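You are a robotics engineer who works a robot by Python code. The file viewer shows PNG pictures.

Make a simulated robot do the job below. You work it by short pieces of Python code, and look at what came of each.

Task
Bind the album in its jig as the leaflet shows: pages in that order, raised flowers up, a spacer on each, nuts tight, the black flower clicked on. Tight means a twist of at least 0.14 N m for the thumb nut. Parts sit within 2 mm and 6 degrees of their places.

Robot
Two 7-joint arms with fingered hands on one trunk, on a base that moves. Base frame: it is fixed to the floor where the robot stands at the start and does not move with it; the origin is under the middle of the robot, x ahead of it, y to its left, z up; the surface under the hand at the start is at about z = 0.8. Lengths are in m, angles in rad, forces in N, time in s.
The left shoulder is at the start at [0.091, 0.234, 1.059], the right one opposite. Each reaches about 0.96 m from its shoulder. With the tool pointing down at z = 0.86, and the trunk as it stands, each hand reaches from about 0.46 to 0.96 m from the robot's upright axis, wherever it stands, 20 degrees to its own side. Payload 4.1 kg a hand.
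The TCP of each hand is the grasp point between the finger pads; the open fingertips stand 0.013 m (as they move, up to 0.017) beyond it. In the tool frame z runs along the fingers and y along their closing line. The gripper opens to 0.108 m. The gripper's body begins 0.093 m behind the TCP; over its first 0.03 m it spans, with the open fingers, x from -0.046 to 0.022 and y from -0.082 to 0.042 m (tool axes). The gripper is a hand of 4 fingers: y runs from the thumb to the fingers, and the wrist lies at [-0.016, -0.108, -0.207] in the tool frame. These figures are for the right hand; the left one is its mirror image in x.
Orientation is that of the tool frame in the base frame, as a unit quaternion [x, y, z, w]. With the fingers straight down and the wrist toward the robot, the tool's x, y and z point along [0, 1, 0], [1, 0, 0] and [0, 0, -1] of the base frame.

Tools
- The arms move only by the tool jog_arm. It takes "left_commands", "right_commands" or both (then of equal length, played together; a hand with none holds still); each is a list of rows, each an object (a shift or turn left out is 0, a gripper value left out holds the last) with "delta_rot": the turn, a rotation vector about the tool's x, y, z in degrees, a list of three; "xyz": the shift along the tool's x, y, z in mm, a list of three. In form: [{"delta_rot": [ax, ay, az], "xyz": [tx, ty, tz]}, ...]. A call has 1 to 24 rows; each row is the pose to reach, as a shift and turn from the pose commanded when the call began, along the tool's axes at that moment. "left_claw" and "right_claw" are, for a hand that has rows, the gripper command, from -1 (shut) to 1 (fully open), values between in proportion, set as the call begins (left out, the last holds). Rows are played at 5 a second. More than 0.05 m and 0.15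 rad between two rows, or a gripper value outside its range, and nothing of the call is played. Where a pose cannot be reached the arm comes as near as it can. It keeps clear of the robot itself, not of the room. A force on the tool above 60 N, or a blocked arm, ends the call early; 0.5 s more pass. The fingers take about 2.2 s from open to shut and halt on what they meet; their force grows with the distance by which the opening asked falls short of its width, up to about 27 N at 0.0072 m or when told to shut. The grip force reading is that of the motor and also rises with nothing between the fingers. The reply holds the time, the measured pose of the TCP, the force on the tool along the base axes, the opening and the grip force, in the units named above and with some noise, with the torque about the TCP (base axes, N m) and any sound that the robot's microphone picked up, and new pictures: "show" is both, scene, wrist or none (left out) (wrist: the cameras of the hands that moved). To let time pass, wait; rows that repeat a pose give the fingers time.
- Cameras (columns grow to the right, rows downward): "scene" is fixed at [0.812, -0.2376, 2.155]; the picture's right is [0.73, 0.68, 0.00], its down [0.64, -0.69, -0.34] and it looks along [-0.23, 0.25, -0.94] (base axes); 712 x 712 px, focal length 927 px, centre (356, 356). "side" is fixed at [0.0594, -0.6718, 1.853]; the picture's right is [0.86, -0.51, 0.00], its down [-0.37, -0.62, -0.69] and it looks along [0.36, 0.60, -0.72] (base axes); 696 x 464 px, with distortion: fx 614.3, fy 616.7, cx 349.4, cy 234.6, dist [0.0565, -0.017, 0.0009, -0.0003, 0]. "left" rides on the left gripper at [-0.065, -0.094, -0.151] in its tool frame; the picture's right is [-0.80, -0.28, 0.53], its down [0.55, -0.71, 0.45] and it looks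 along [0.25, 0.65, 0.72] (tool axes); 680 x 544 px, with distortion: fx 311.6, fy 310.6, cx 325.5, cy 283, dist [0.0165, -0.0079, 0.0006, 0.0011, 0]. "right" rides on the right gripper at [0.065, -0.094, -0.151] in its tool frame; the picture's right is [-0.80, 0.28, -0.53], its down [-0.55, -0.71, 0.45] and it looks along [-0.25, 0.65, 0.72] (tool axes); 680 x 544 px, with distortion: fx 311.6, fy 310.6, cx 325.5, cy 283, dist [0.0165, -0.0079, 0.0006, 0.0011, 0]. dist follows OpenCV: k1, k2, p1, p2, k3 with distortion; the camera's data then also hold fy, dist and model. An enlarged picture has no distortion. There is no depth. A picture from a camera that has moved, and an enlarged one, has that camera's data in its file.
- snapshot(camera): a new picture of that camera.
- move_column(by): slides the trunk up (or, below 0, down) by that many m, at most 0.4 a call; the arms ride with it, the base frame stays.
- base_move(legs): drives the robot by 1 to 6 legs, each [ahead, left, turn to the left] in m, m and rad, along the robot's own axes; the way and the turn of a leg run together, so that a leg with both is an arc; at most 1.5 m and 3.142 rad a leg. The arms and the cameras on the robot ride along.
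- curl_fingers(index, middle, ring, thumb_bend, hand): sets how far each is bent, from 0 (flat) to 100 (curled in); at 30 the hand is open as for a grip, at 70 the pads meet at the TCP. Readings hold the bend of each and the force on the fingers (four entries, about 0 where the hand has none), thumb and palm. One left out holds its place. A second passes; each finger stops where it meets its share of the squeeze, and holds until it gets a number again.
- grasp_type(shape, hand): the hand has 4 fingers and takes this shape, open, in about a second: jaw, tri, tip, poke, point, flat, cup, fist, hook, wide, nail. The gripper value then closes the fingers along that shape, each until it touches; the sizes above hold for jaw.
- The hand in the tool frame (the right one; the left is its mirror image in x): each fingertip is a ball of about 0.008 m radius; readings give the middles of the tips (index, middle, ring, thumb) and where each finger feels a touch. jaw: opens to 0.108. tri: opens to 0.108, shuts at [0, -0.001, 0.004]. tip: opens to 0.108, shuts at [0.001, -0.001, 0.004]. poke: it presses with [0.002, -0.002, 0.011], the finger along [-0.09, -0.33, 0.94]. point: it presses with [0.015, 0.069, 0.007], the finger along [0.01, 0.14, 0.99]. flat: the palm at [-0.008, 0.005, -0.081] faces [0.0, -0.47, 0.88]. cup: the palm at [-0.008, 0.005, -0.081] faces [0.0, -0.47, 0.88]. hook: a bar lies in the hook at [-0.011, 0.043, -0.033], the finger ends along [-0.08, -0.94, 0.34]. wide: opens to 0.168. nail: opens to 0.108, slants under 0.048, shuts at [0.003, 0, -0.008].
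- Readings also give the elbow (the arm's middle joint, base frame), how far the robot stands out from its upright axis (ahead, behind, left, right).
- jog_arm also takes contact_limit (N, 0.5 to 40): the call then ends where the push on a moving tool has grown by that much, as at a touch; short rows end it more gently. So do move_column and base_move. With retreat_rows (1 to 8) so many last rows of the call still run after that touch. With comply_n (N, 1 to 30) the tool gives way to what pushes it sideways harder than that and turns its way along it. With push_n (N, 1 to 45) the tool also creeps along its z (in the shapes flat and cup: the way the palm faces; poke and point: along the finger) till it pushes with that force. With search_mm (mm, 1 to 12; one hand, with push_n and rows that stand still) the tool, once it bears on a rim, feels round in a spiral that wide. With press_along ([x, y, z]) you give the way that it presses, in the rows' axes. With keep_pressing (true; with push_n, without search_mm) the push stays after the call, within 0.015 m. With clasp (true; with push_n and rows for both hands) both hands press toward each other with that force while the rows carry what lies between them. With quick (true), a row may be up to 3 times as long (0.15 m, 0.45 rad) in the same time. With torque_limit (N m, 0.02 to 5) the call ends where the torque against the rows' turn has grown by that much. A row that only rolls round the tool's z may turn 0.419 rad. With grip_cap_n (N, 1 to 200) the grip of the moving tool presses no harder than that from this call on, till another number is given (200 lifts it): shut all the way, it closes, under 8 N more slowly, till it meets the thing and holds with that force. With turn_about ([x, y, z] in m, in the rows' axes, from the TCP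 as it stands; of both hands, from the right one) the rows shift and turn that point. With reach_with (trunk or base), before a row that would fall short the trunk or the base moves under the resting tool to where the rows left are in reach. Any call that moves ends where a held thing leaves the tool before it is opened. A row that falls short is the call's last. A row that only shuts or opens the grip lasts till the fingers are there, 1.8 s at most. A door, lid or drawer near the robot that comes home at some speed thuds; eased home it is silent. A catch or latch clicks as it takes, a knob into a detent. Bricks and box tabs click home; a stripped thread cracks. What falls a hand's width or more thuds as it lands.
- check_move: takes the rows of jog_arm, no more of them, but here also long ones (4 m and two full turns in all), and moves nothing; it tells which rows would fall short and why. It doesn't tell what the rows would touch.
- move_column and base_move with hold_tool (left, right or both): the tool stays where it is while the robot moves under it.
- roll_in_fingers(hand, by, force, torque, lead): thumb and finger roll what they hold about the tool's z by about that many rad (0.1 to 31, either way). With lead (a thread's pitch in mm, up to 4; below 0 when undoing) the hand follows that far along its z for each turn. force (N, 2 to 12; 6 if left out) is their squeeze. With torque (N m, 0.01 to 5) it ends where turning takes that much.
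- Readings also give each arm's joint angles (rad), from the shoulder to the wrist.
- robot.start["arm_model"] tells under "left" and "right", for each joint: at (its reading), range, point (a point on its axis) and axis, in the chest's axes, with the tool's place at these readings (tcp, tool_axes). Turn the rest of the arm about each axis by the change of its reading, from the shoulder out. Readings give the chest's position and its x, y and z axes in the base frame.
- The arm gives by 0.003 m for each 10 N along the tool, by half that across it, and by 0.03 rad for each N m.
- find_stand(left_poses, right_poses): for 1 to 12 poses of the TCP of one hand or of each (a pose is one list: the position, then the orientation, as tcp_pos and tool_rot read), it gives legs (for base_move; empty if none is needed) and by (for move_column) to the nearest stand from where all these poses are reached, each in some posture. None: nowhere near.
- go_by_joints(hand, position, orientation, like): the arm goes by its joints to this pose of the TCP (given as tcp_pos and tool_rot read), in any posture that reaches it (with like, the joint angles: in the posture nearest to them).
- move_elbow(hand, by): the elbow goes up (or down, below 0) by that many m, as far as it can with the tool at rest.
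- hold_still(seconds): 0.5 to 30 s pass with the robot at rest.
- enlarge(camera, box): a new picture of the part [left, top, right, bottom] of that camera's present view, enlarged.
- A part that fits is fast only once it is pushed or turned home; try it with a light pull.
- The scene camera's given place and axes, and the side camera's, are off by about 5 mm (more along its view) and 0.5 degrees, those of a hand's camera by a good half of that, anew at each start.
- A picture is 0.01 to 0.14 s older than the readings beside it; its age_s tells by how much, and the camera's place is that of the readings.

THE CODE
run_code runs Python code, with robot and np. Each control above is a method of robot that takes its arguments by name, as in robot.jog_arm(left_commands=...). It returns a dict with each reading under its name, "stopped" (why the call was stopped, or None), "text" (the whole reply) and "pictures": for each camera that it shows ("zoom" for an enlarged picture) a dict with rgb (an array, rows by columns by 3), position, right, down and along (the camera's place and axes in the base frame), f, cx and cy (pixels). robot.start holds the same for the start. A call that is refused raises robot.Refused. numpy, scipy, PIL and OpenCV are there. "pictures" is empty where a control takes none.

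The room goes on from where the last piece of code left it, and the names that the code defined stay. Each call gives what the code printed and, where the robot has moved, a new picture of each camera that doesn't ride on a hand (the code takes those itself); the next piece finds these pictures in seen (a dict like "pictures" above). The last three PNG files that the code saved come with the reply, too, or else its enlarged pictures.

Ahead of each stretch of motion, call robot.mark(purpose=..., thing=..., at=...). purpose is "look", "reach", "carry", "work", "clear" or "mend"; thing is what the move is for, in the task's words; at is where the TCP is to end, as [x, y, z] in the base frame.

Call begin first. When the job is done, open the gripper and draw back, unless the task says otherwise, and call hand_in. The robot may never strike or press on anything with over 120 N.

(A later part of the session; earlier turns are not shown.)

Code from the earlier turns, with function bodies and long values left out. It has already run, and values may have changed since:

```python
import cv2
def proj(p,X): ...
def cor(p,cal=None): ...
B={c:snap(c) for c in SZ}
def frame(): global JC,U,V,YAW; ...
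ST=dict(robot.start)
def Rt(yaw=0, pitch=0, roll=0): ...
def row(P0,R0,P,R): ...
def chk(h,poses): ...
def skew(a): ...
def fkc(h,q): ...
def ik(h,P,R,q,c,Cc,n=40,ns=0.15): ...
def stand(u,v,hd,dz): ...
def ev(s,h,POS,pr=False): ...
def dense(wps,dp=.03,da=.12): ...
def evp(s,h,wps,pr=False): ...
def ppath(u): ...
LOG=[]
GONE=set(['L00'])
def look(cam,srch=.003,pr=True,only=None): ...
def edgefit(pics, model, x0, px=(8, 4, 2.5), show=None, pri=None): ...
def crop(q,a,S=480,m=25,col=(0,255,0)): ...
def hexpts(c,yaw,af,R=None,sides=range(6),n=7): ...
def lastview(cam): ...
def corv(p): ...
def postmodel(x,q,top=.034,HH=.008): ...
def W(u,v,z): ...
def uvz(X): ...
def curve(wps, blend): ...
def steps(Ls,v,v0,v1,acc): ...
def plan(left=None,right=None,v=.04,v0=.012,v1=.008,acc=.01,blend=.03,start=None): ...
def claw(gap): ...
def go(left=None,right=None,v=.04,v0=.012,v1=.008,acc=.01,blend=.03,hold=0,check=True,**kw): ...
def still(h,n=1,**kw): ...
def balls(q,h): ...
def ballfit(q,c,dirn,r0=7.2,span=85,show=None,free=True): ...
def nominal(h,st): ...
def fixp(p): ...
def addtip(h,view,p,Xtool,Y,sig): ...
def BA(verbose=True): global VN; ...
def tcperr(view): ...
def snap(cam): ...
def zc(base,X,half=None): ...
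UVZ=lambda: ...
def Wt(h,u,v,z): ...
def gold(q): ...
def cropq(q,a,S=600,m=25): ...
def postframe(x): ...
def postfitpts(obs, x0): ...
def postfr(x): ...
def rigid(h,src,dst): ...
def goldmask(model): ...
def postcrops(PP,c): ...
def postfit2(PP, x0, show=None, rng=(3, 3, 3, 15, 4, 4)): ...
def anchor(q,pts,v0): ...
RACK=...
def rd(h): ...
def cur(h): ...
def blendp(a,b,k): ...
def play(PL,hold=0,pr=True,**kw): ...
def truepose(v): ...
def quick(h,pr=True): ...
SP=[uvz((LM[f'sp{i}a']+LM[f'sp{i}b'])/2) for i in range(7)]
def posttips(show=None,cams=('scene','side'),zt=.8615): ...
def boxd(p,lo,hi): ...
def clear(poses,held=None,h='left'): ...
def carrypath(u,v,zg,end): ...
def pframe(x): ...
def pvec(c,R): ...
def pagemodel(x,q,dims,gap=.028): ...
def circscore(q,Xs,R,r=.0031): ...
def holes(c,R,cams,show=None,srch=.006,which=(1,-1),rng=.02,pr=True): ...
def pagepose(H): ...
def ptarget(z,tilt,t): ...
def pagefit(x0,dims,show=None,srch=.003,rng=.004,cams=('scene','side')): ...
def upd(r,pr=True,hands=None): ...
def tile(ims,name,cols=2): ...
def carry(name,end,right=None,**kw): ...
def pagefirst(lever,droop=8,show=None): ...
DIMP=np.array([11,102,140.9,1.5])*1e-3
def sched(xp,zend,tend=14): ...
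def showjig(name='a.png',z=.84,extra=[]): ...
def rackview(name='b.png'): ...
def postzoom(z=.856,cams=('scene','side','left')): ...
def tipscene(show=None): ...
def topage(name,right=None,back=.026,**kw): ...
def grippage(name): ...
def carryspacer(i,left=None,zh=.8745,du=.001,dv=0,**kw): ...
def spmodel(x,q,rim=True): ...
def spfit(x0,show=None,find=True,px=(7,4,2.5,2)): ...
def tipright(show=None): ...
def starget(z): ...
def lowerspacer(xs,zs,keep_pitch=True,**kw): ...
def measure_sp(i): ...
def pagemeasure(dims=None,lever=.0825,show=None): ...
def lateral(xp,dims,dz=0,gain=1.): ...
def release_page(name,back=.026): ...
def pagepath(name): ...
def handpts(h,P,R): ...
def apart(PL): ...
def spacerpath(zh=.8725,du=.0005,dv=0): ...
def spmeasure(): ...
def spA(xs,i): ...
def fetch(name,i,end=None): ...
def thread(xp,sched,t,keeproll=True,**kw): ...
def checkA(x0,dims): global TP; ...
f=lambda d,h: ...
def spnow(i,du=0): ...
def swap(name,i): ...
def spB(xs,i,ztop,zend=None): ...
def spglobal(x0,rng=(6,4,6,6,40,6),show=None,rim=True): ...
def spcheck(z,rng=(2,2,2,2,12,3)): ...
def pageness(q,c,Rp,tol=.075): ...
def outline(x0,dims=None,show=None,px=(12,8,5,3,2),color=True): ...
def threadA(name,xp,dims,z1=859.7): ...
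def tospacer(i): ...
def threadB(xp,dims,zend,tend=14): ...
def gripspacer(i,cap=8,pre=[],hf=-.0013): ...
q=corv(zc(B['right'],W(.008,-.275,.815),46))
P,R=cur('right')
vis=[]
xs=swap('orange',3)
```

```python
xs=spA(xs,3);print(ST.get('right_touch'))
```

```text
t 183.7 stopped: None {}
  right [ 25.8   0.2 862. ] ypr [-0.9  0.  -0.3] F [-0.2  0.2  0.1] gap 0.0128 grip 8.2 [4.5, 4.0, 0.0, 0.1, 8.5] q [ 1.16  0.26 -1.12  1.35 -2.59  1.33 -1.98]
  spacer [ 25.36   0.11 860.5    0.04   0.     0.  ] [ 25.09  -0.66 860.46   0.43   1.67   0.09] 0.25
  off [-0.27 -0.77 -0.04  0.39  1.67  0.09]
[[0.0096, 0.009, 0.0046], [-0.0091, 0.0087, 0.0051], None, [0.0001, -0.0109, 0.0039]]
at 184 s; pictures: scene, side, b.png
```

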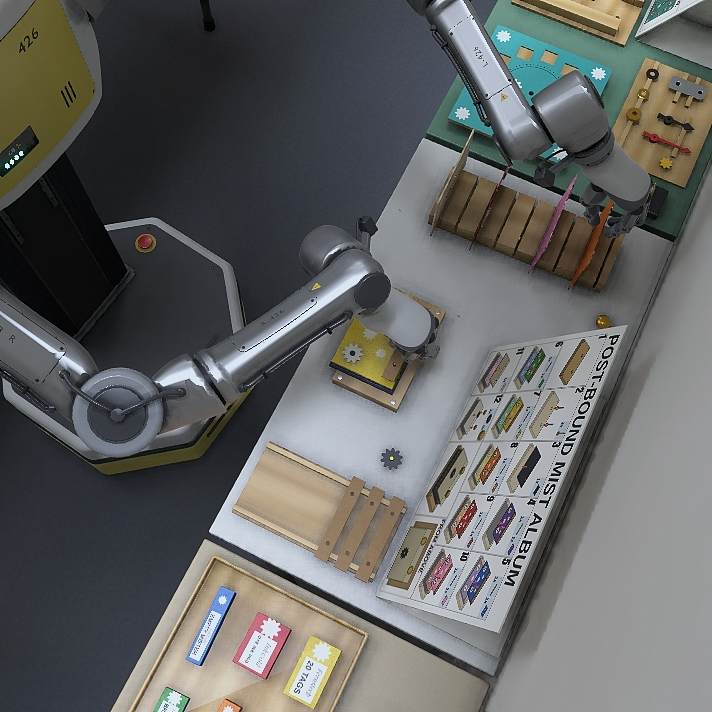

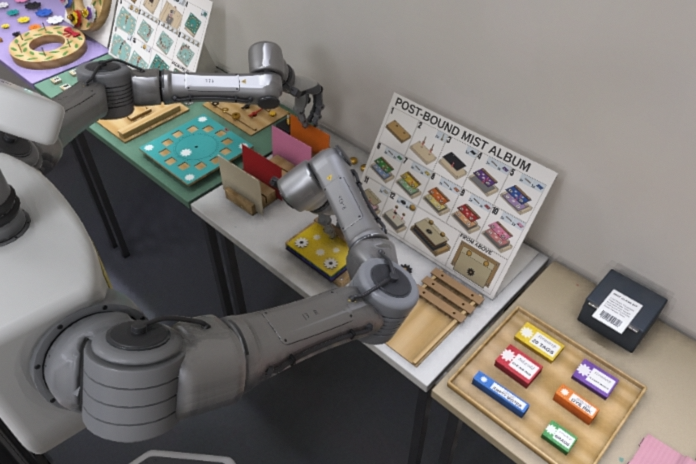

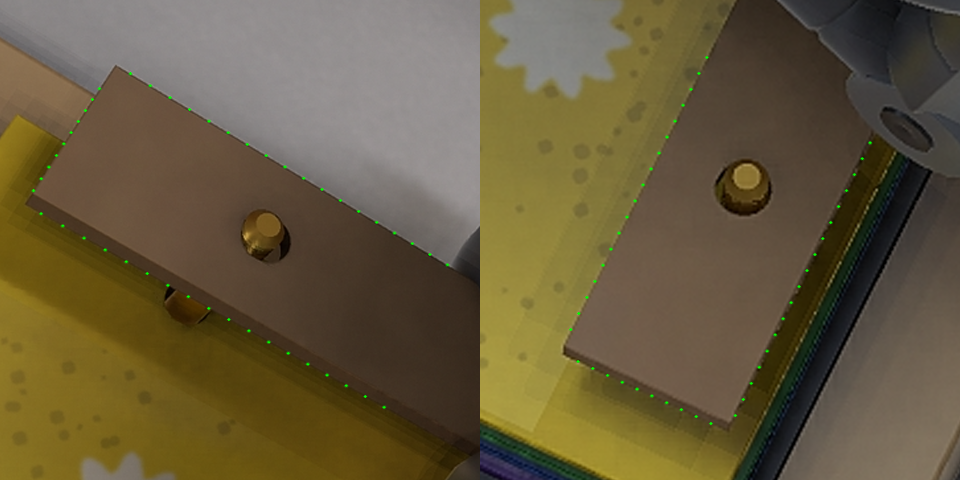

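```python
def sprim(x0,show=None):
    x0=np.array(x0,float);c,R=pframe(x0)
    pics=[corv(zc(B['right'],c+.04*R[:,1],75)),cor(zc(B['scene'],c-.045*R[:,1]))]
    x,e=edgefit(pics,lambda x,q:spmodel(x,q,True),x0,px=(4,3,2),show=show,pri=[1,1,1,1,3,1]);print('  spacer',np.round(x0,2),np.round(x,2),round(e,2));return x
vis=[];x2=sprim([25.1,-.2,860.5,.4,1.3,0],vis);tile(vis,'b.png',2)
```

```text
  spacer [ 25.1  -0.2 860.5   0.4   1.3   0. ] [ 25.14  -0.64 860.36   0.38   1.51  -0.  ] 0.17
at 184 s; pictures: b.png
```

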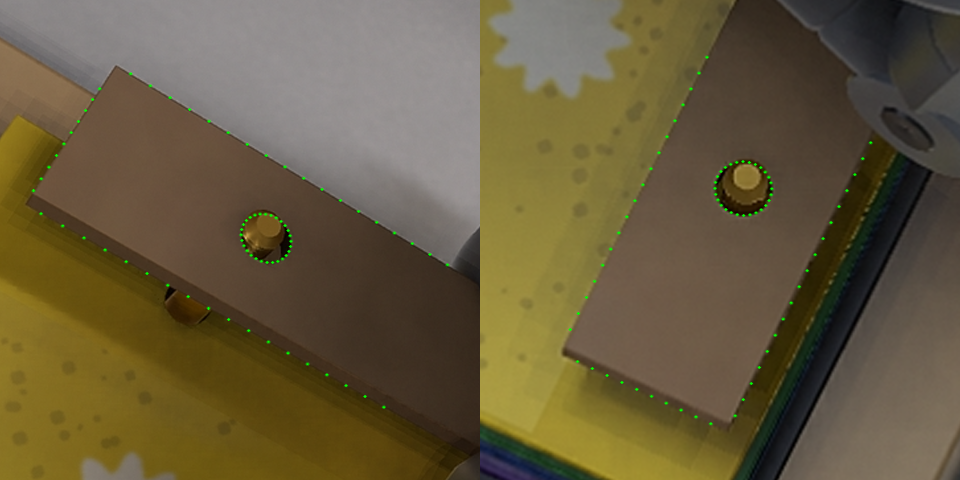

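```python
xs=spB(x2,3,837.4)
```

```text
t 185.2 stopped: None {}
  right [ 26.7   0.6 851. ] ypr [-1.4 -0.   0. ] F [ 0.3 -0.2  0.9] gap 0.0128 grip 7.9 [4.4, 4.3, 0.0, 0.0, 8.6] q [ 1.15  0.26 -1.13  1.34 -2.6   1.32 -1.96]
  spacer [ 25.36   0.11 848.97   0.04   0.     0.  ] [ 25.23   0.21 849.69  -0.17   0.38  -0.22] 0.21
t 186.7 stopped: None {'right_mean force': [0.1, 0.16, -0.03]}
  right [ 26.8   0.6 851.1] ypr [-1.4 -0.   0. ] F [-0.7  0.2  0.2] gap 0.0251 grip 0.0 [0.1, 0.0, 0.1, 0.0, 0.0] q [ 1.15  0.26 -1.13  1.34 -2.6   1.32 -1.96]
  spacer [ 25.36   0.11 840.4    0.04   0.     0.  ] [ 25.    -0.04 840.18   0.24   1.96  -0.01] 0.23
at 187 s; pictures: scene, side, b.png
```

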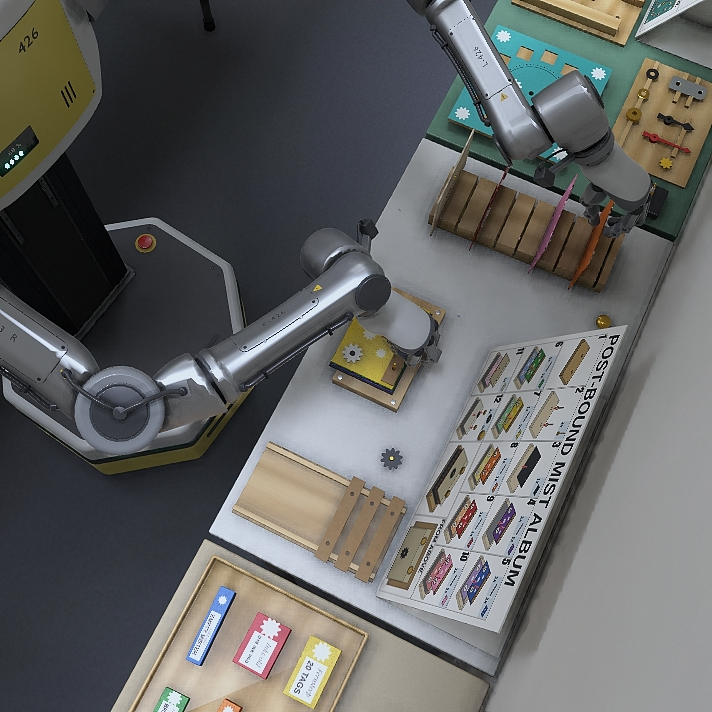

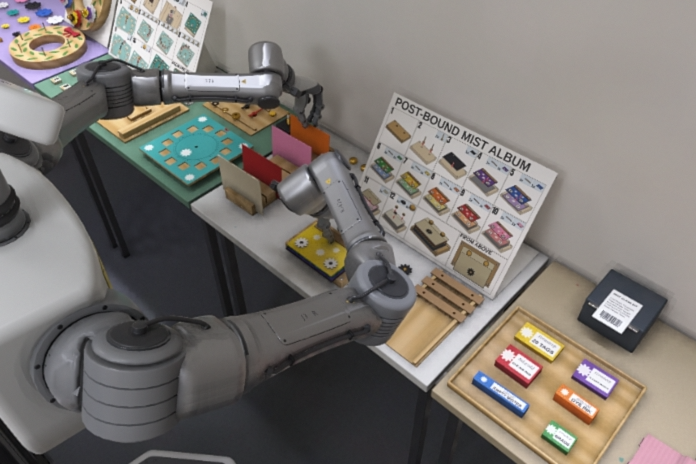

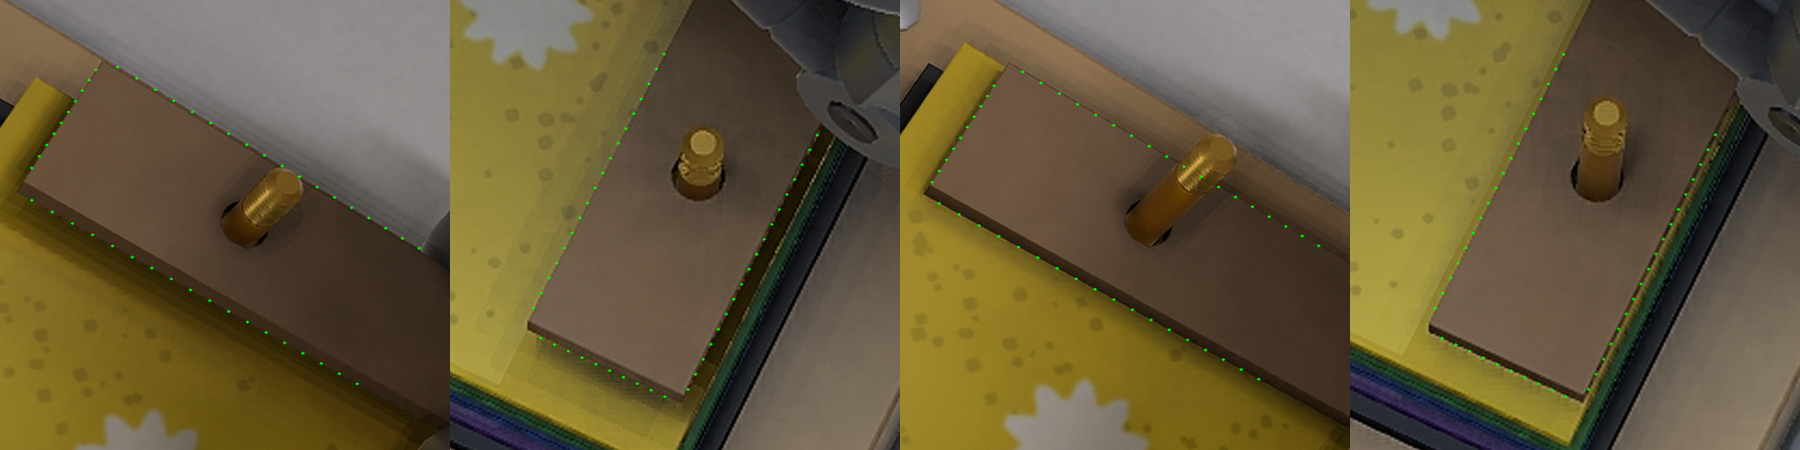

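```python
for i in(4,5,6):measure_sp(i)
B['left']=snap('left');u,v,z=RACK['orange']
q=cor(zc(B['left'],W(u,v,z),80));im=q['rgb'].copy()
for s in np.linspace(-.07,.07,15):
    a=proj(q,W(u-s*.028,v+s,z));cv2.circle(im,(int(a[0]),int(a[1])),2,(0,255,0),-1)
tile([im,cv2.resize(zc(B['scene'],W(u,v,z),60)['rgb'],(544,544))],'b.png',2)
```

```text
spacer 4 [  51.18 -274.61  814.99] yaw 0.3
  spacer 5 [  83.2  -274.84  815.02] yaw 0.02
  spacer 6 [ 116.22 -274.84  815.02] yaw 0.01
at 187 s; pictures: b.png
```

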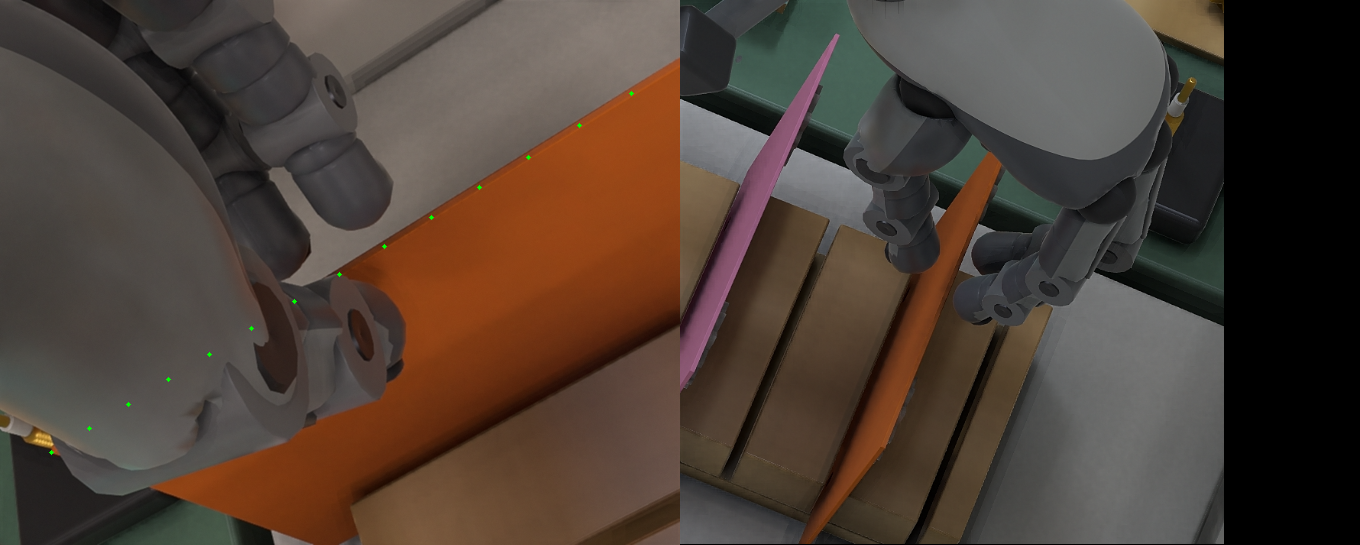

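```python
fetch('orange',4,end=(W(-.060,0,.885),Rt(0,90)))
vis=[];xp=pagemeasure(show=vis);print(xp-ptarget(xp[2],xp[4],DIMP[3]));tile([cv2.resize(v,(440,440)) for v in vis],'b.png',4)
```

```text
t 187.8 stopped: None {}
  left [216.5 283.4 905.5] ypr [ 1.7 -0.3 -0. ] F [ 0.2 -0.3  0. ] gap 0.0097 grip 0.0 [0.1, 0.0, 0.0, 0.0, 0.0] q [ 0.92  0.97 -0.99  1.34  0.84 -0.94  0.85]
t 188.7 stopped: None {'left_mean force': [-0.02, 0.13, 0.06]}
  left [217.8 283.5 904.6] ypr [ 1.7 -0.2  0. ] F [0.2 0.7 0. ] gap 0.0 grip 14.9 [4.2, 4.0, 0.1, 0.0, 8.3] q [ 0.92  0.97 -0.99  1.33  0.84 -0.94  0.85]
[[-0.0099, 0.0066, 0.0037], [0.0085, 0.0065, 0.0041], [0.0274, -0.0075, -0.0621], [-0.0005, -0.0073, 0.0028]] [[-0.0101, 0.0001, 0.0044], [0.0093, 0.0004, 0.0042], None, [-0.0013, -0.0007, 0.0026]]
  apart (np.float64(0.072), 10, 21)
  clear {'pink': (0.016, 31), 'table': (0.006, 0)}
t 194.6 stopped: None {}
  left [-58.4  -0.9 884.4] ypr [ 0.2 90.1 -0. ] F [-0.1  0.  -0.5] gap 0.0 grip 15.1 [6.7, 5.4, 0.1, 0.1, 12.1] q [ 0.49  0.47 -1.44  1.33 -1.59 -1.75  2.16]
  right [  47.7 -274.6  840.8] ypr [ 0.2  0.  -0.3] F [ 0.  -0.2  0.5] gap 0.0237 grip 0.0 [0.1, 0.0, 0.1, 0.0, 0.0] q [ 0.97  0.78 -1.04  1.45 -2.38  1.   -2.33]
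  hole [ 23.74  40.57 872.99] res [0.06 0.06] [[6.14, 0.02], [5.99, 0.09]]
  hole [ 25.9  -39.34 877.51] res [0.02 0.02] [[6.13, 0.02], [5.92, 0.07]]
  page [ 24.82   0.62 875.25   1.16   6.93  -3.26] [ 24.81   0.64 875.29   1.15   7.57  -3.25] pitch 80.06 res 0.23
[-0.649   0.5258  0.      1.1052  0.     -3.2465]
at 195 s; pictures: scene, side, b.png
```

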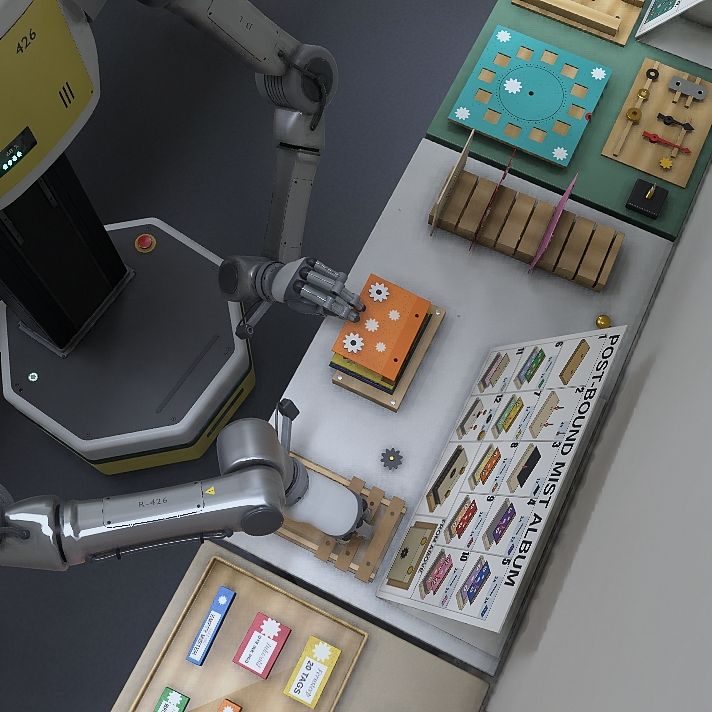

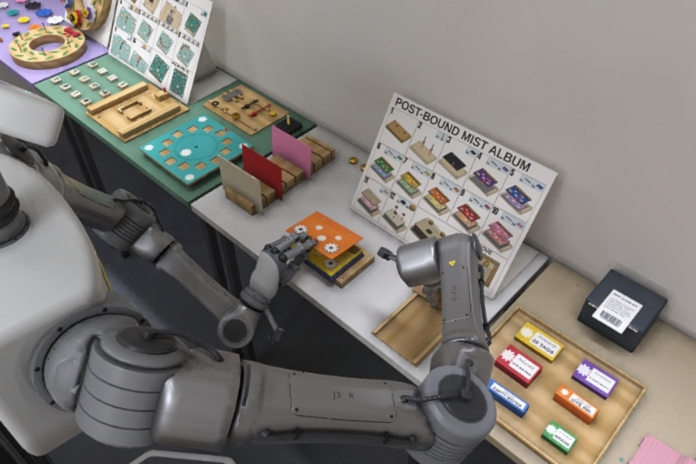

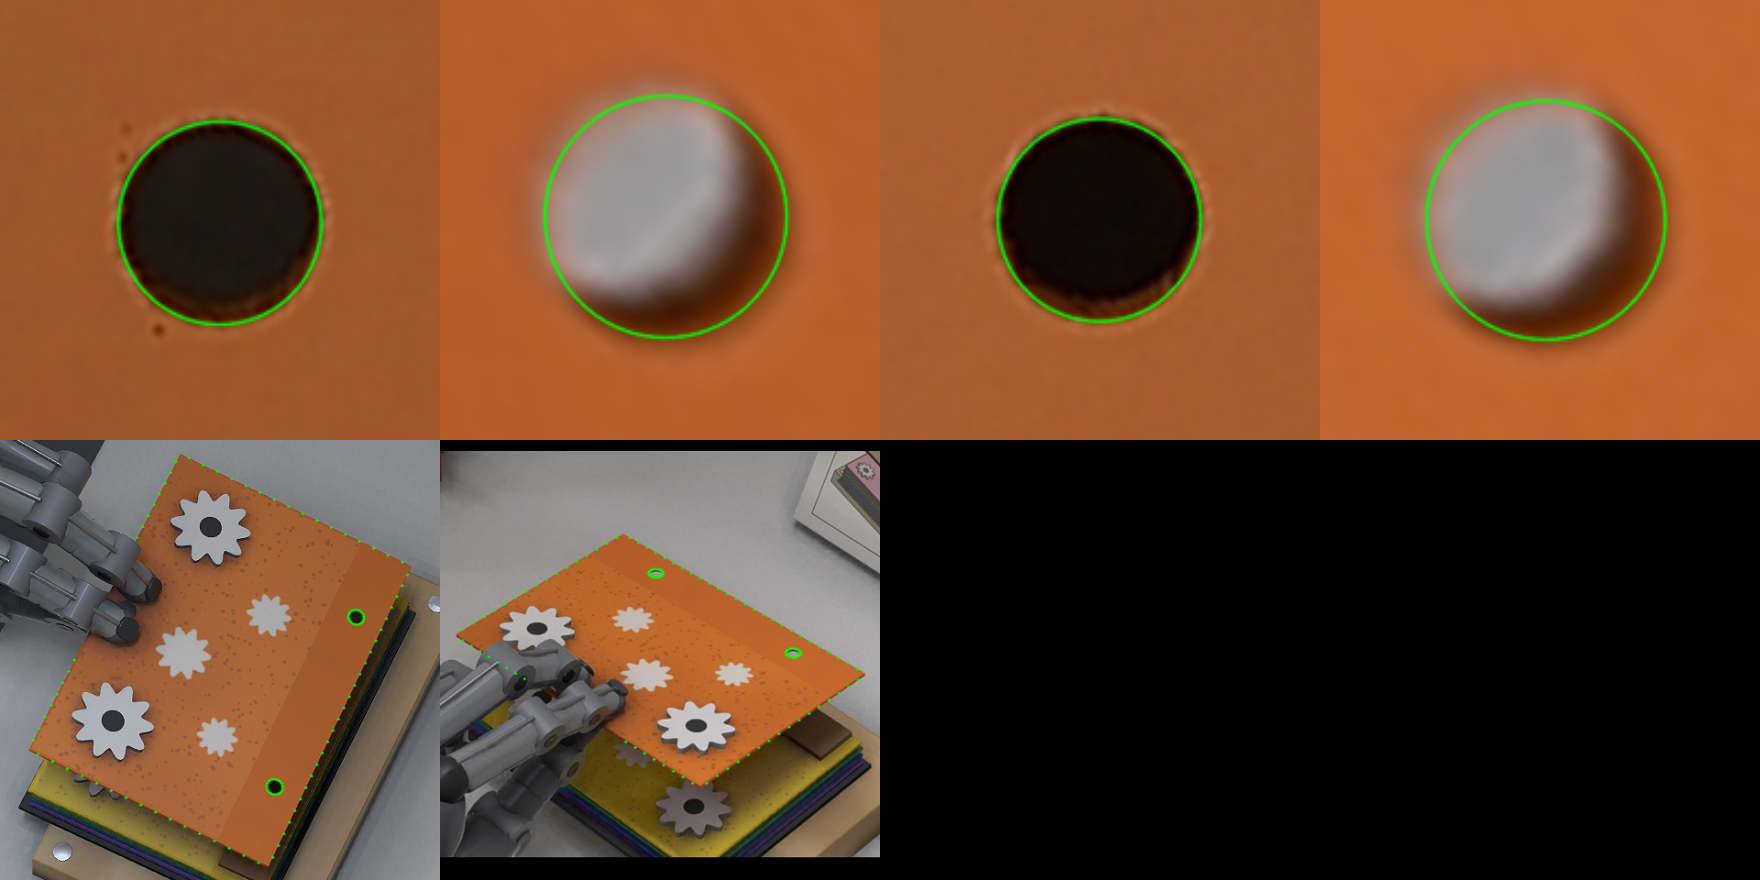

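```python
xp=threadA('orange page',xp,DIMP)
```

```text
  off [-0.65  0.53  0.    1.11  0.   -3.25]
t 195.5 stopped: None {}
  left [-58.7   1.6 874.1] ypr [-1.5 89.9  2. ] F [ 0.4 -0.2 -0.6] gap 0.0 grip 15.3 [6.2, 5.8, 0.0, 0.0, 12.1] q [ 0.49  0.48 -1.45  1.32 -1.6  -1.73  2.17]
  outline [ 25.28  -0.85 864.57  -0.91   8.39  -1.01] 0.18
  off [-0.18 -0.96 -1.73 -0.95  0.82 -1.01]
t 196.6 stopped: None {}
  left [-59.4   1.2 870.1] ypr [-0.4 89.8  2.1] F [-0.5  0.3 -0.4] gap 0.0 grip 14.7 [6.3, 5.2, 0.0, 0.0, 11.8] q [ 0.48  0.47 -1.44  1.3  -1.6  -1.74  2.17]
  tip L [ 24.83  40.31 862.5 ] 2.97 0.02  tip R [ 25.39 -39.93 862.5 ] 2.99 0.02
  outline [ 24.86   0.93 859.98   0.62   8.47  -1.08] 0.22
  off target [-0.61  0.82  0.28  0.58  0.   -1.08]
at 197 s; pictures: scene, side, b.png
```

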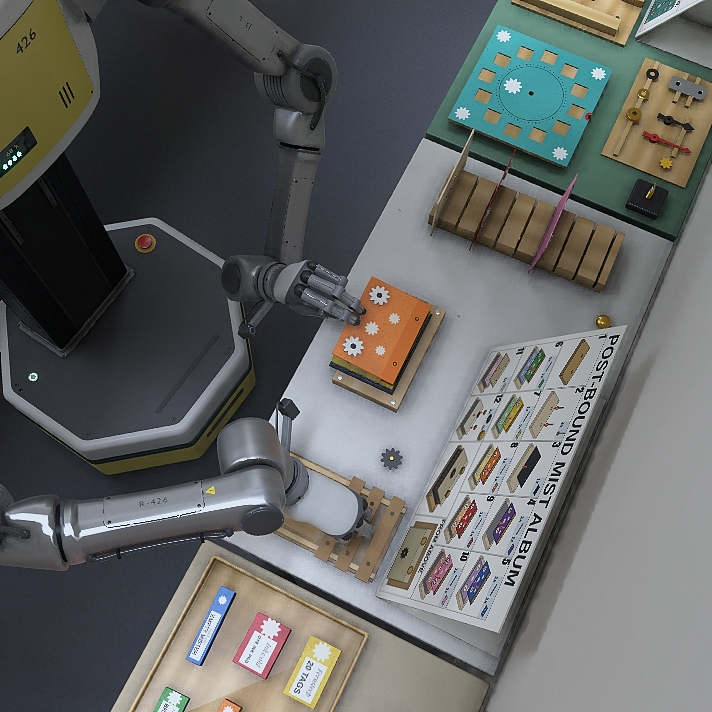

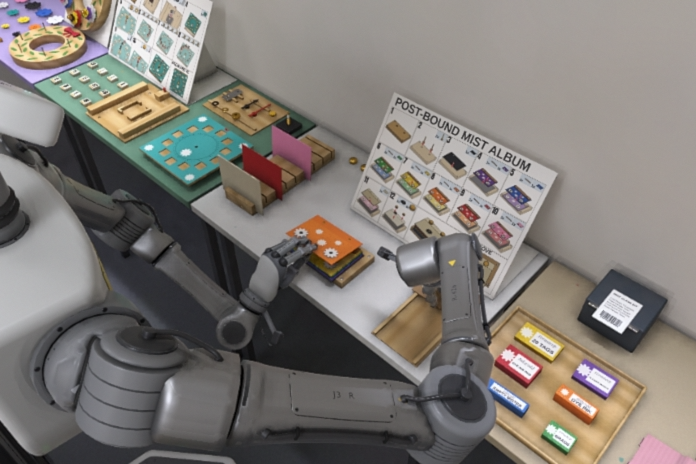

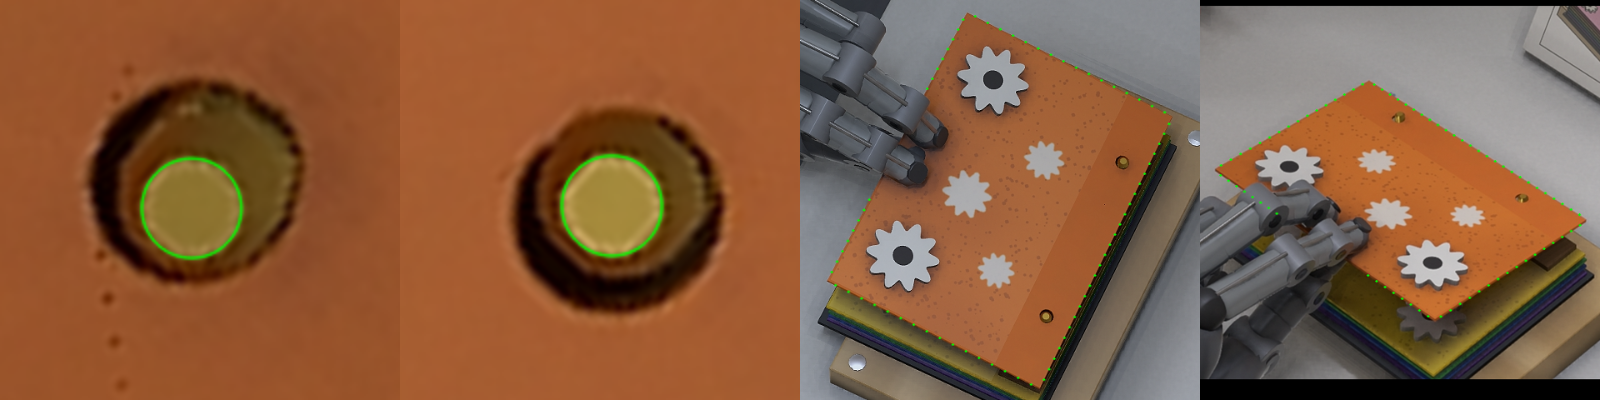

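```python
x=xp.copy();x[3]=.04+.7*(xp[3]-.04)
xp2=threadB(x,DIMP,847.);print(xp2-ptarget(847,14,DIMP[3]),ST.get('left_touch'))
```

```text
t 198.5 stopped: None {}
  left [-56.9  -0.  864.8] ypr [-0.9 84.5  1.9] F [ 0.4  0.6 -0.5] gap 0.0 grip 14.8 [5.4, 6.1, 0.0, 0.0, 11.6] q [ 0.47  0.49 -1.44  1.37 -1.54 -1.67  2.14]
  outline [ 27.33  -0.68 855.02   0.05   8.31   1.45] 0.22
[ 1.7897 -0.7947  8.0171  0.0056 -5.6944  1.4488] [[-0.0096, 0.0007, 0.0042], [0.0079, 0.0004, 0.0042], None, [-0.0018, -0.0006, 0.0028]]
at 198 s; pictures: scene, side, a.png
```

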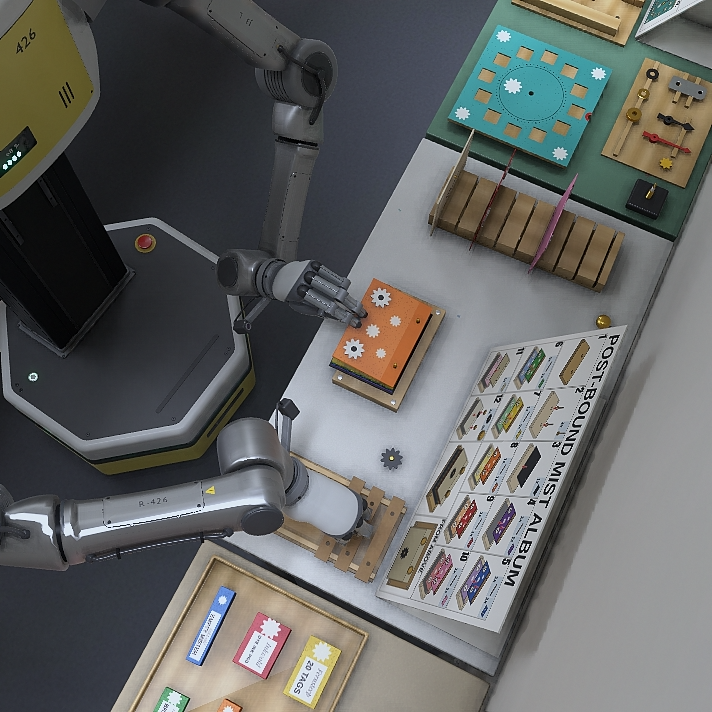

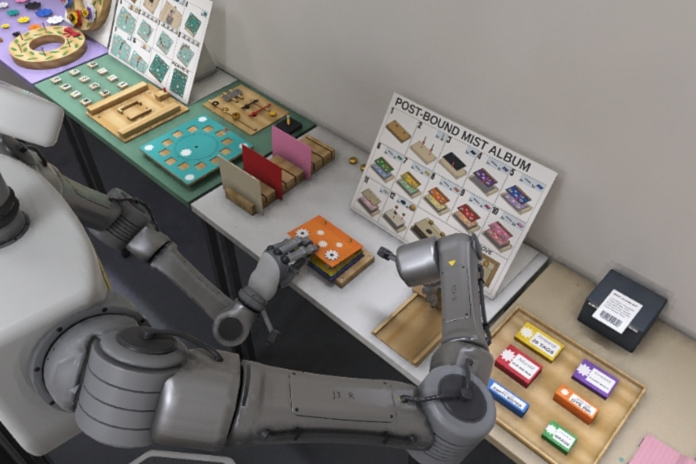

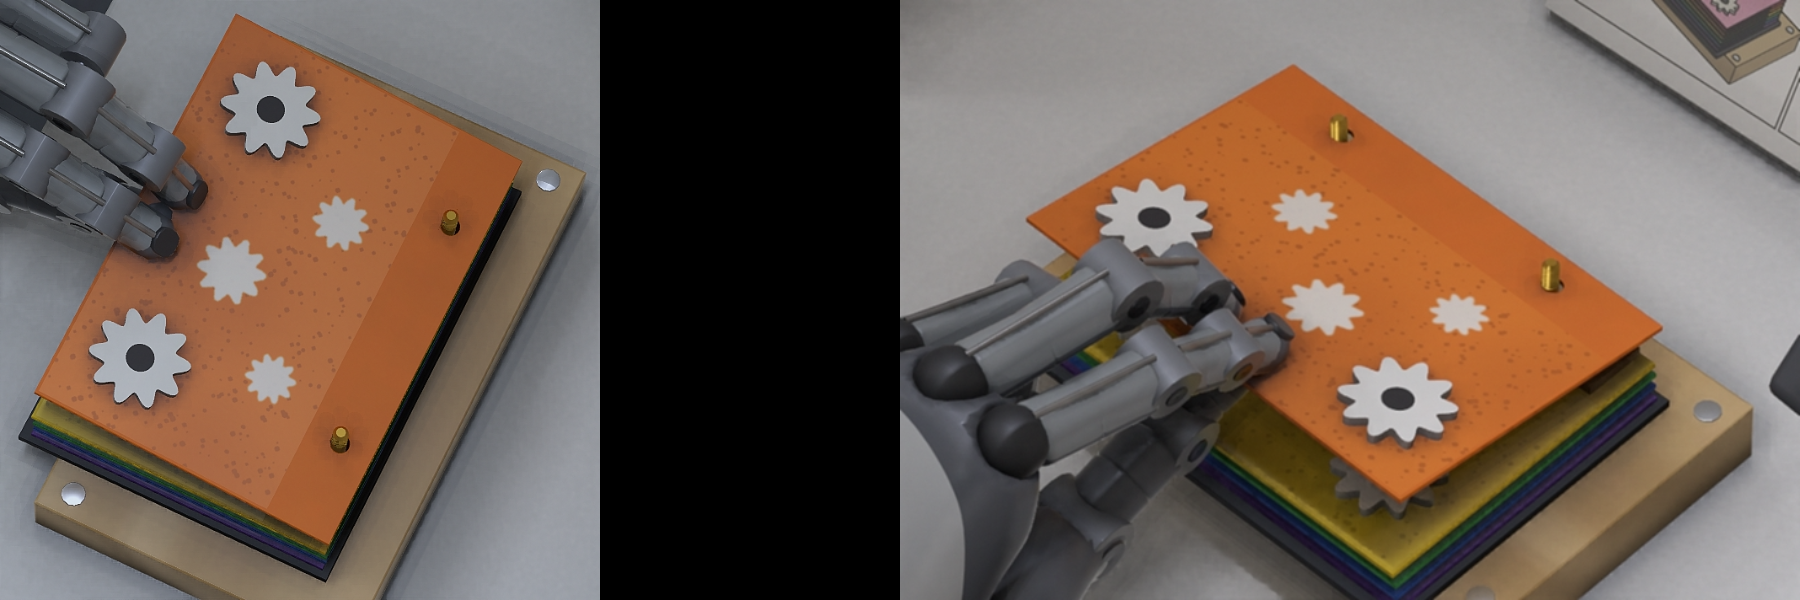

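```python
vis=[];TP=tipscene(vis)
robot.mark(purpose='mend',thing='orange page onto the posts',at=W(-.059,0,.865).tolist())
t=lateral(xp2,DIMP,gain=1.05)
vis=[];TP=tipscene(vis);xp3=outline(ptarget(851,11,DIMP[3]),DIMP,vis);print(xp3-ptarget(xp3[2],xp3[4],DIMP[3]))
showjig(z=.85)
```

```text
tip L [ 26.82  40.03 862.5 ] 2.99 0.02  tip R [ 26.78 -40.35 862.5 ] 2.99 0.02
t 199.2 stopped: None {}
  left [-58.3   1.5 866.4] ypr [-1.  84.4  1.9] F [-0.3  0.5  0.2] gap 0.0 grip 15.2 [6.0, 5.5, 0.1, 0.0, 11.7] q [ 0.47  0.5  -1.44  1.37 -1.54 -1.68  2.14]
  tip L [ 25.33  40.06 862.5 ] 2.99 0.02  tip R [ 24.75 -39.93 862.5 ] 2.98 0.02
  outline [ 24.99   0.56 851.35  -0.33  11.02   0.51] 0.21
[-0.5065  0.446   0.     -0.3699  0.      0.5133]
at 199 s; pictures: scene, side, a.png
```

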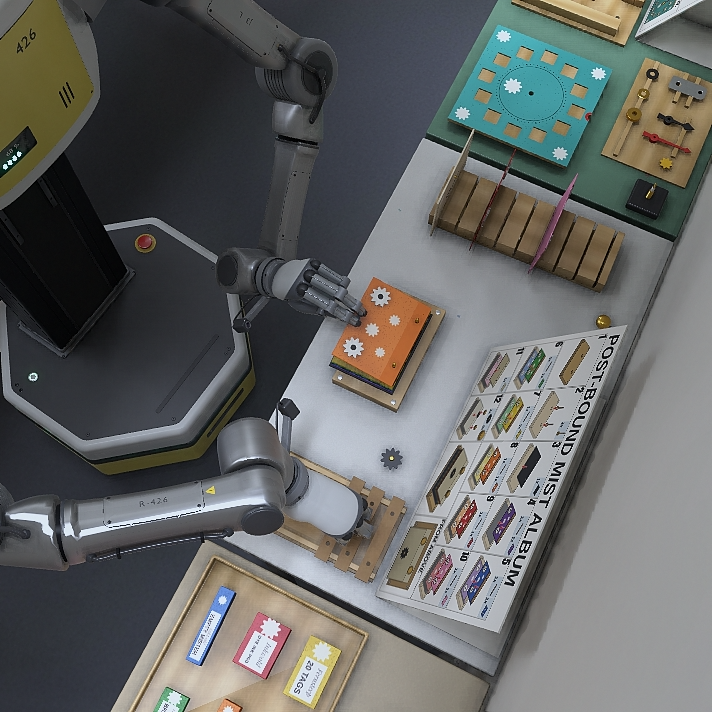

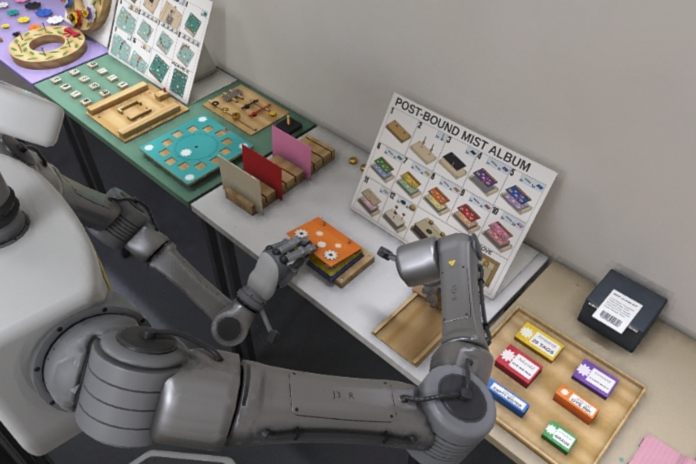

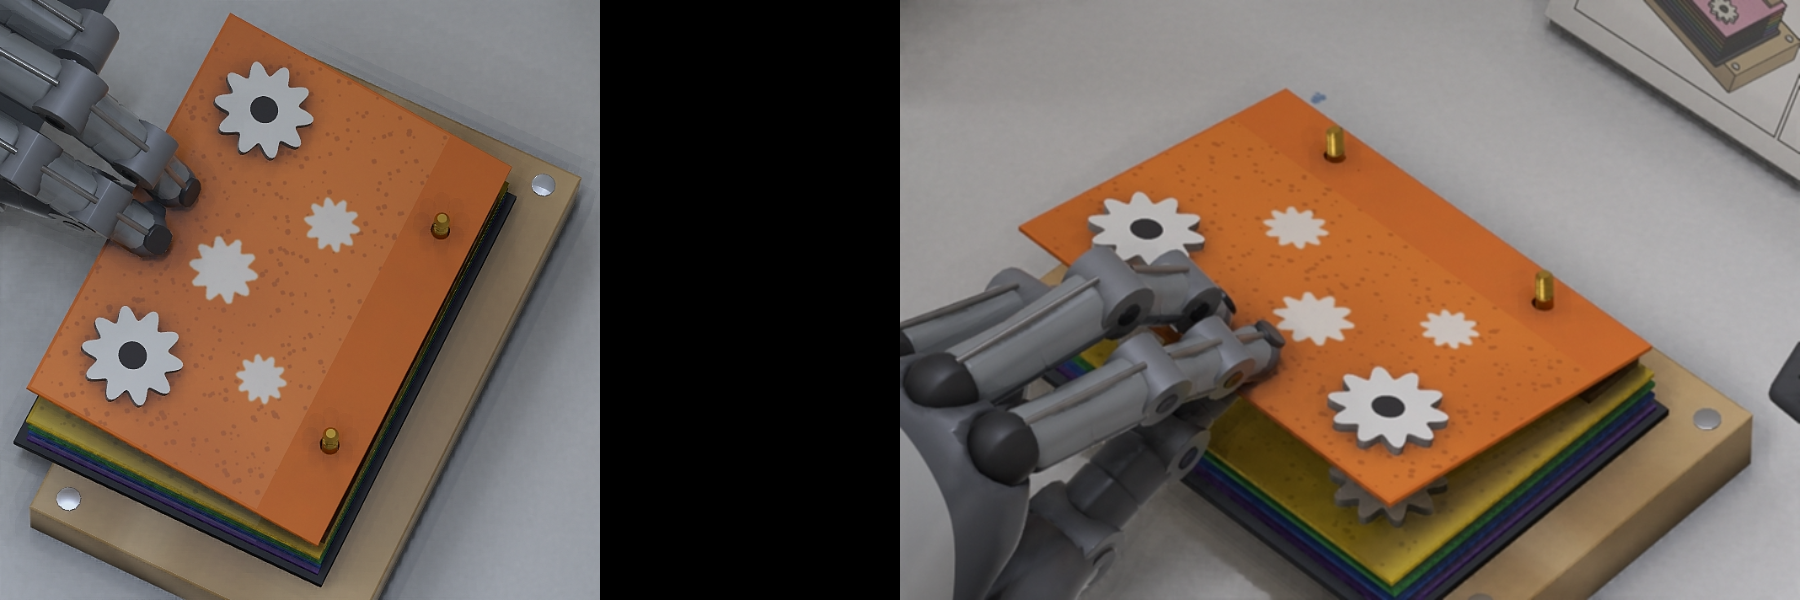

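```python
def release_page(name,back=.026,gap=.008):
    P,R=cur('left');robot.mark(purpose='clear',thing=name,at=(P-back*U).tolist())
    still('left',1,left_claw=claw(gap))
    assert ST['left_finger forces'][4]<1.5 and ST['left_finger_gap']>gap-.003
    go(left=[(P-back*U+[0,0,.002],R)],v=.008,v0=.005,v1=.008,pr=True)
release_page('orange page')
vis=[];x=outline(ptarget(841.9,0,DIMP[3]),DIMP,vis,px=(4,3,2),color=False)
showjig(z=.842)
```

```text
t 200.3 stopped: None {'left_mean force': [0.44, -0.07, -0.18]}
  left [-58.3   1.3 866.6] ypr [-1.  84.6  1.9] F [-0.2  0.4  0.1] gap 0.0059 grip 0.0 [0.0, 0.1, 0.0, 0.1, 0.0] q [ 0.47  0.5  -1.44  1.37 -1.54 -1.68  2.14]
t 201.6 stopped: None {}
  left [-85.6   0.4 868.2] ypr [-1.1 84.4  2. ] F [-0.6  0.1 -0.8] gap 0.0082 grip 0.1 [0.0, 0.0, 0.0, 0.0, 0.0] q [ 0.45  0.5  -1.47  1.42 -1.56 -1.71  2.1 ]
  outline [ 25.78   0.78 841.73   0.07   0.74  -0.35] 0.18
at 202 s; pictures: scene, side, a.png
```

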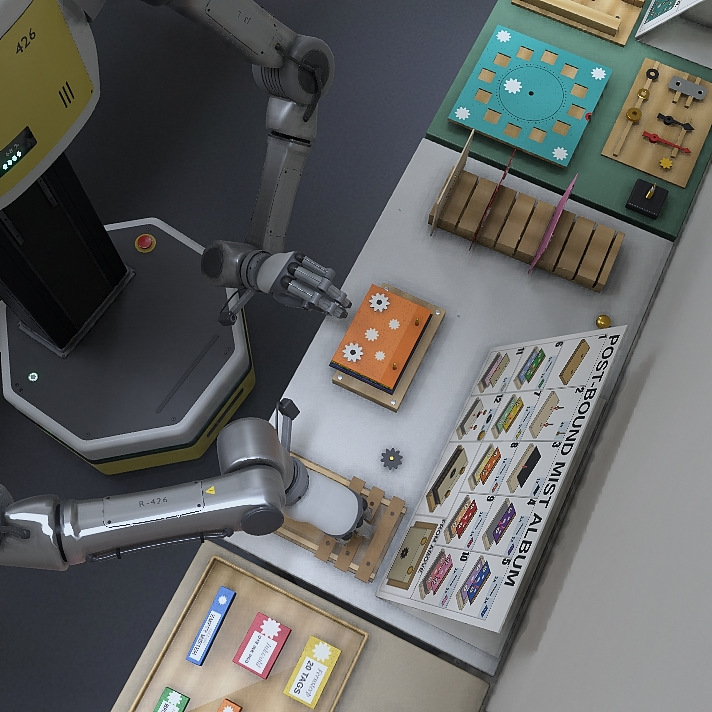

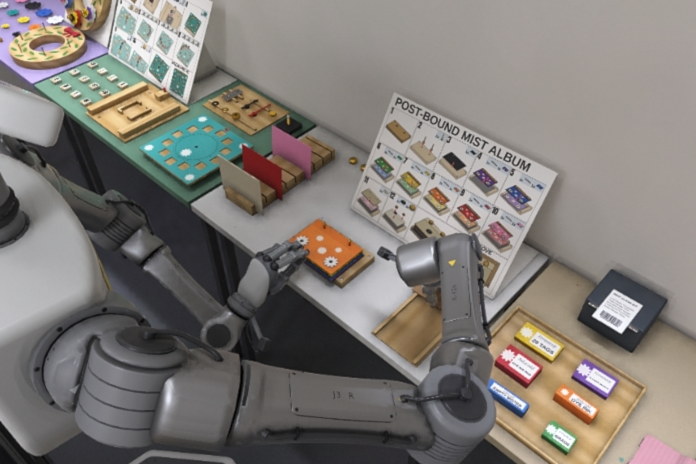

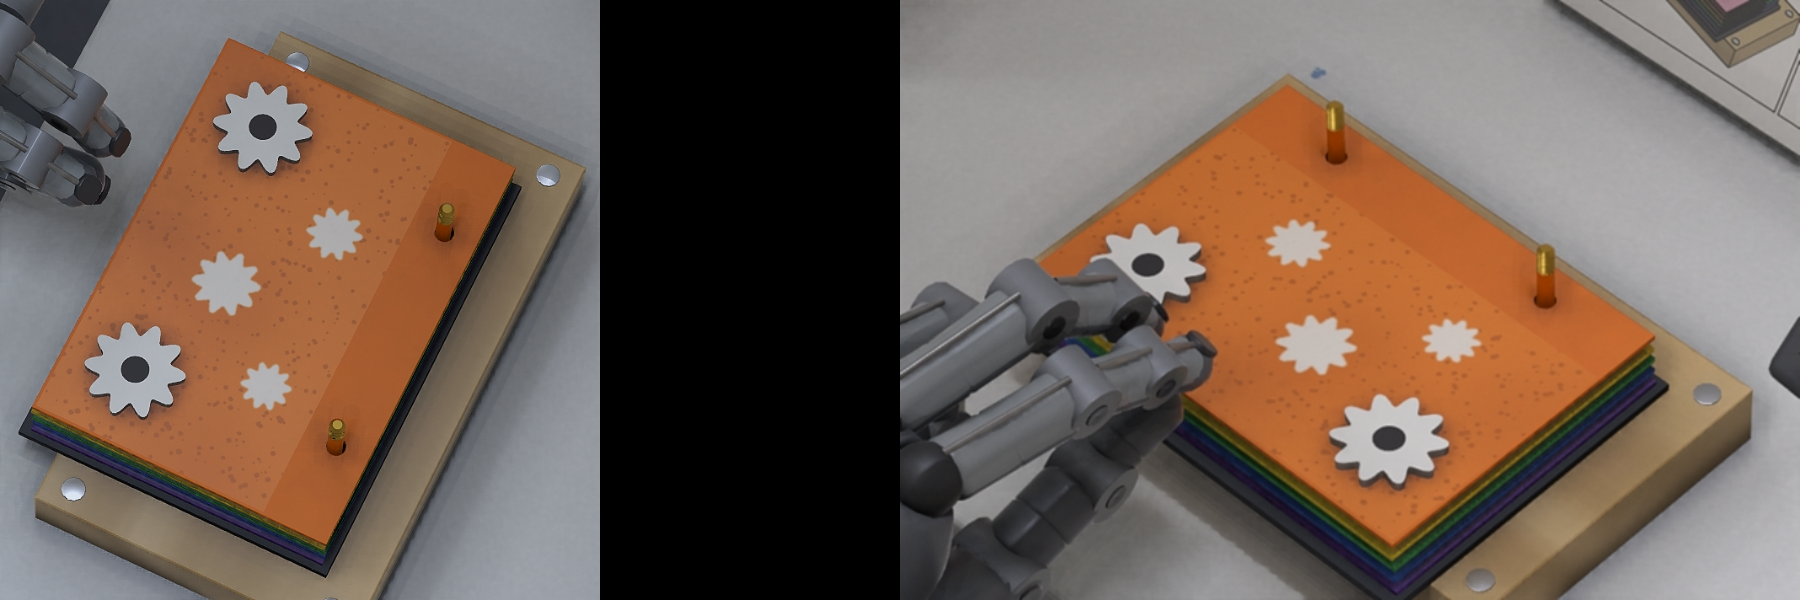

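```python
def gripspacer(i,cap=8,pre=[],hf=-.0009,room=.0208):
    GONE.update({f'sp{i}a',f'sp{i}b'})
    u,v,z=SP[i];gap=(SP[i+1][0]-u-.02) if i<6 else .008
    f=lambda d,h:(W(u+.010+d-.0189,v,z+h+.004),Rt())
    D=room-gap;de=.0043
    robot.mark(purpose='reach',thing=f'spacer {i+1}',at=f(-D+.006,hf)[0].tolist())
    h0=uvz(cur('right')[0])[2]-z-.004
    wp=[f(*p) for p in pre]+[f(de,h) for h in(.016,.011) if h<h0-.002]+[f(de,.0066)]
    n=int(np.ceil((de+D-.0013)/.005));wp+=[f(d,.0064) for d in np.linspace(de,-D+.0013,n+1)[1:]]
    wp+=[f(-D+.0045,.005),f(-D+.006,.0022),f(-D+.006,hf)]
    r=play({'right':wp},contact_limit=5)
    assert not r['stopped']
    print('  touch',ST.get('right_touch'))
    r=still('right',1,right_claw=-1,grip_cap_n=cap);print('  after',ST['right_fingertips'],ST.get('right_touch'))
    B['right']=snap('right')
    tile([zc(B['right'],W(u-D,v+.01,z),75)['rgb'],cv2.resize(zc(B['scene'],W(u+.01,v,z),60)['rgb'],(544,544))],'b.png',2)
    assert ST['right_finger_gap']>.012 and min(ST['right_finger forces'][:2])>.8
PT=tipscene()
quick('right');gripspacer(4)
```

```text
tip L [ 25.37  40.09 862.5 ] 2.96 0.01  tip R [ 25.38 -39.94 862.5 ] 2.99 0.02
right40 ['sp4a', 'sp5a', 'sp6a']
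  true-read [-0.62  0.33 -0.18]
  true-est [0.03 0.27 0.27]
t 203.9 stopped: None {}
  right [  41.1 -275.3  819.2] ypr [ 0.2  0.  -0.3] F [ 0.  -0.6  0.4] gap 0.0238 grip 0.0 [0.0, 0.1, 0.0, 0.1, 0.0] q [ 0.94  0.77 -1.06  1.44 -2.41  0.97 -2.31]
  touch None
t 204.8 stopped: None {'right_mean force': [-0.06, -0.21, 0.09]}
  right [  41.1 -275.3  819.2] ypr [ 0.2  0.  -0.3] F [-0.2 -0.1  0.3] gap 0.0165 grip 7.9 [1.2, 2.3, 0.0, 0.0, 3.6] q [ 0.94  0.77 -1.06  1.44 -2.41  0.97 -2.31]
  after [[0.0096, 0.0183, 0.0043], [-0.0087, 0.0166, 0.0049], [-0.027, -0.0083, -0.0597], [-0.0002, -0.0157, 0.0034]] [[0.0101, 0.011, 0.0045], [-0.0097, 0.0103, 0.0042], None, [-0.0003, -0.0081, 0.0027]]
at 205 s; pictures: scene, side, b.png
```

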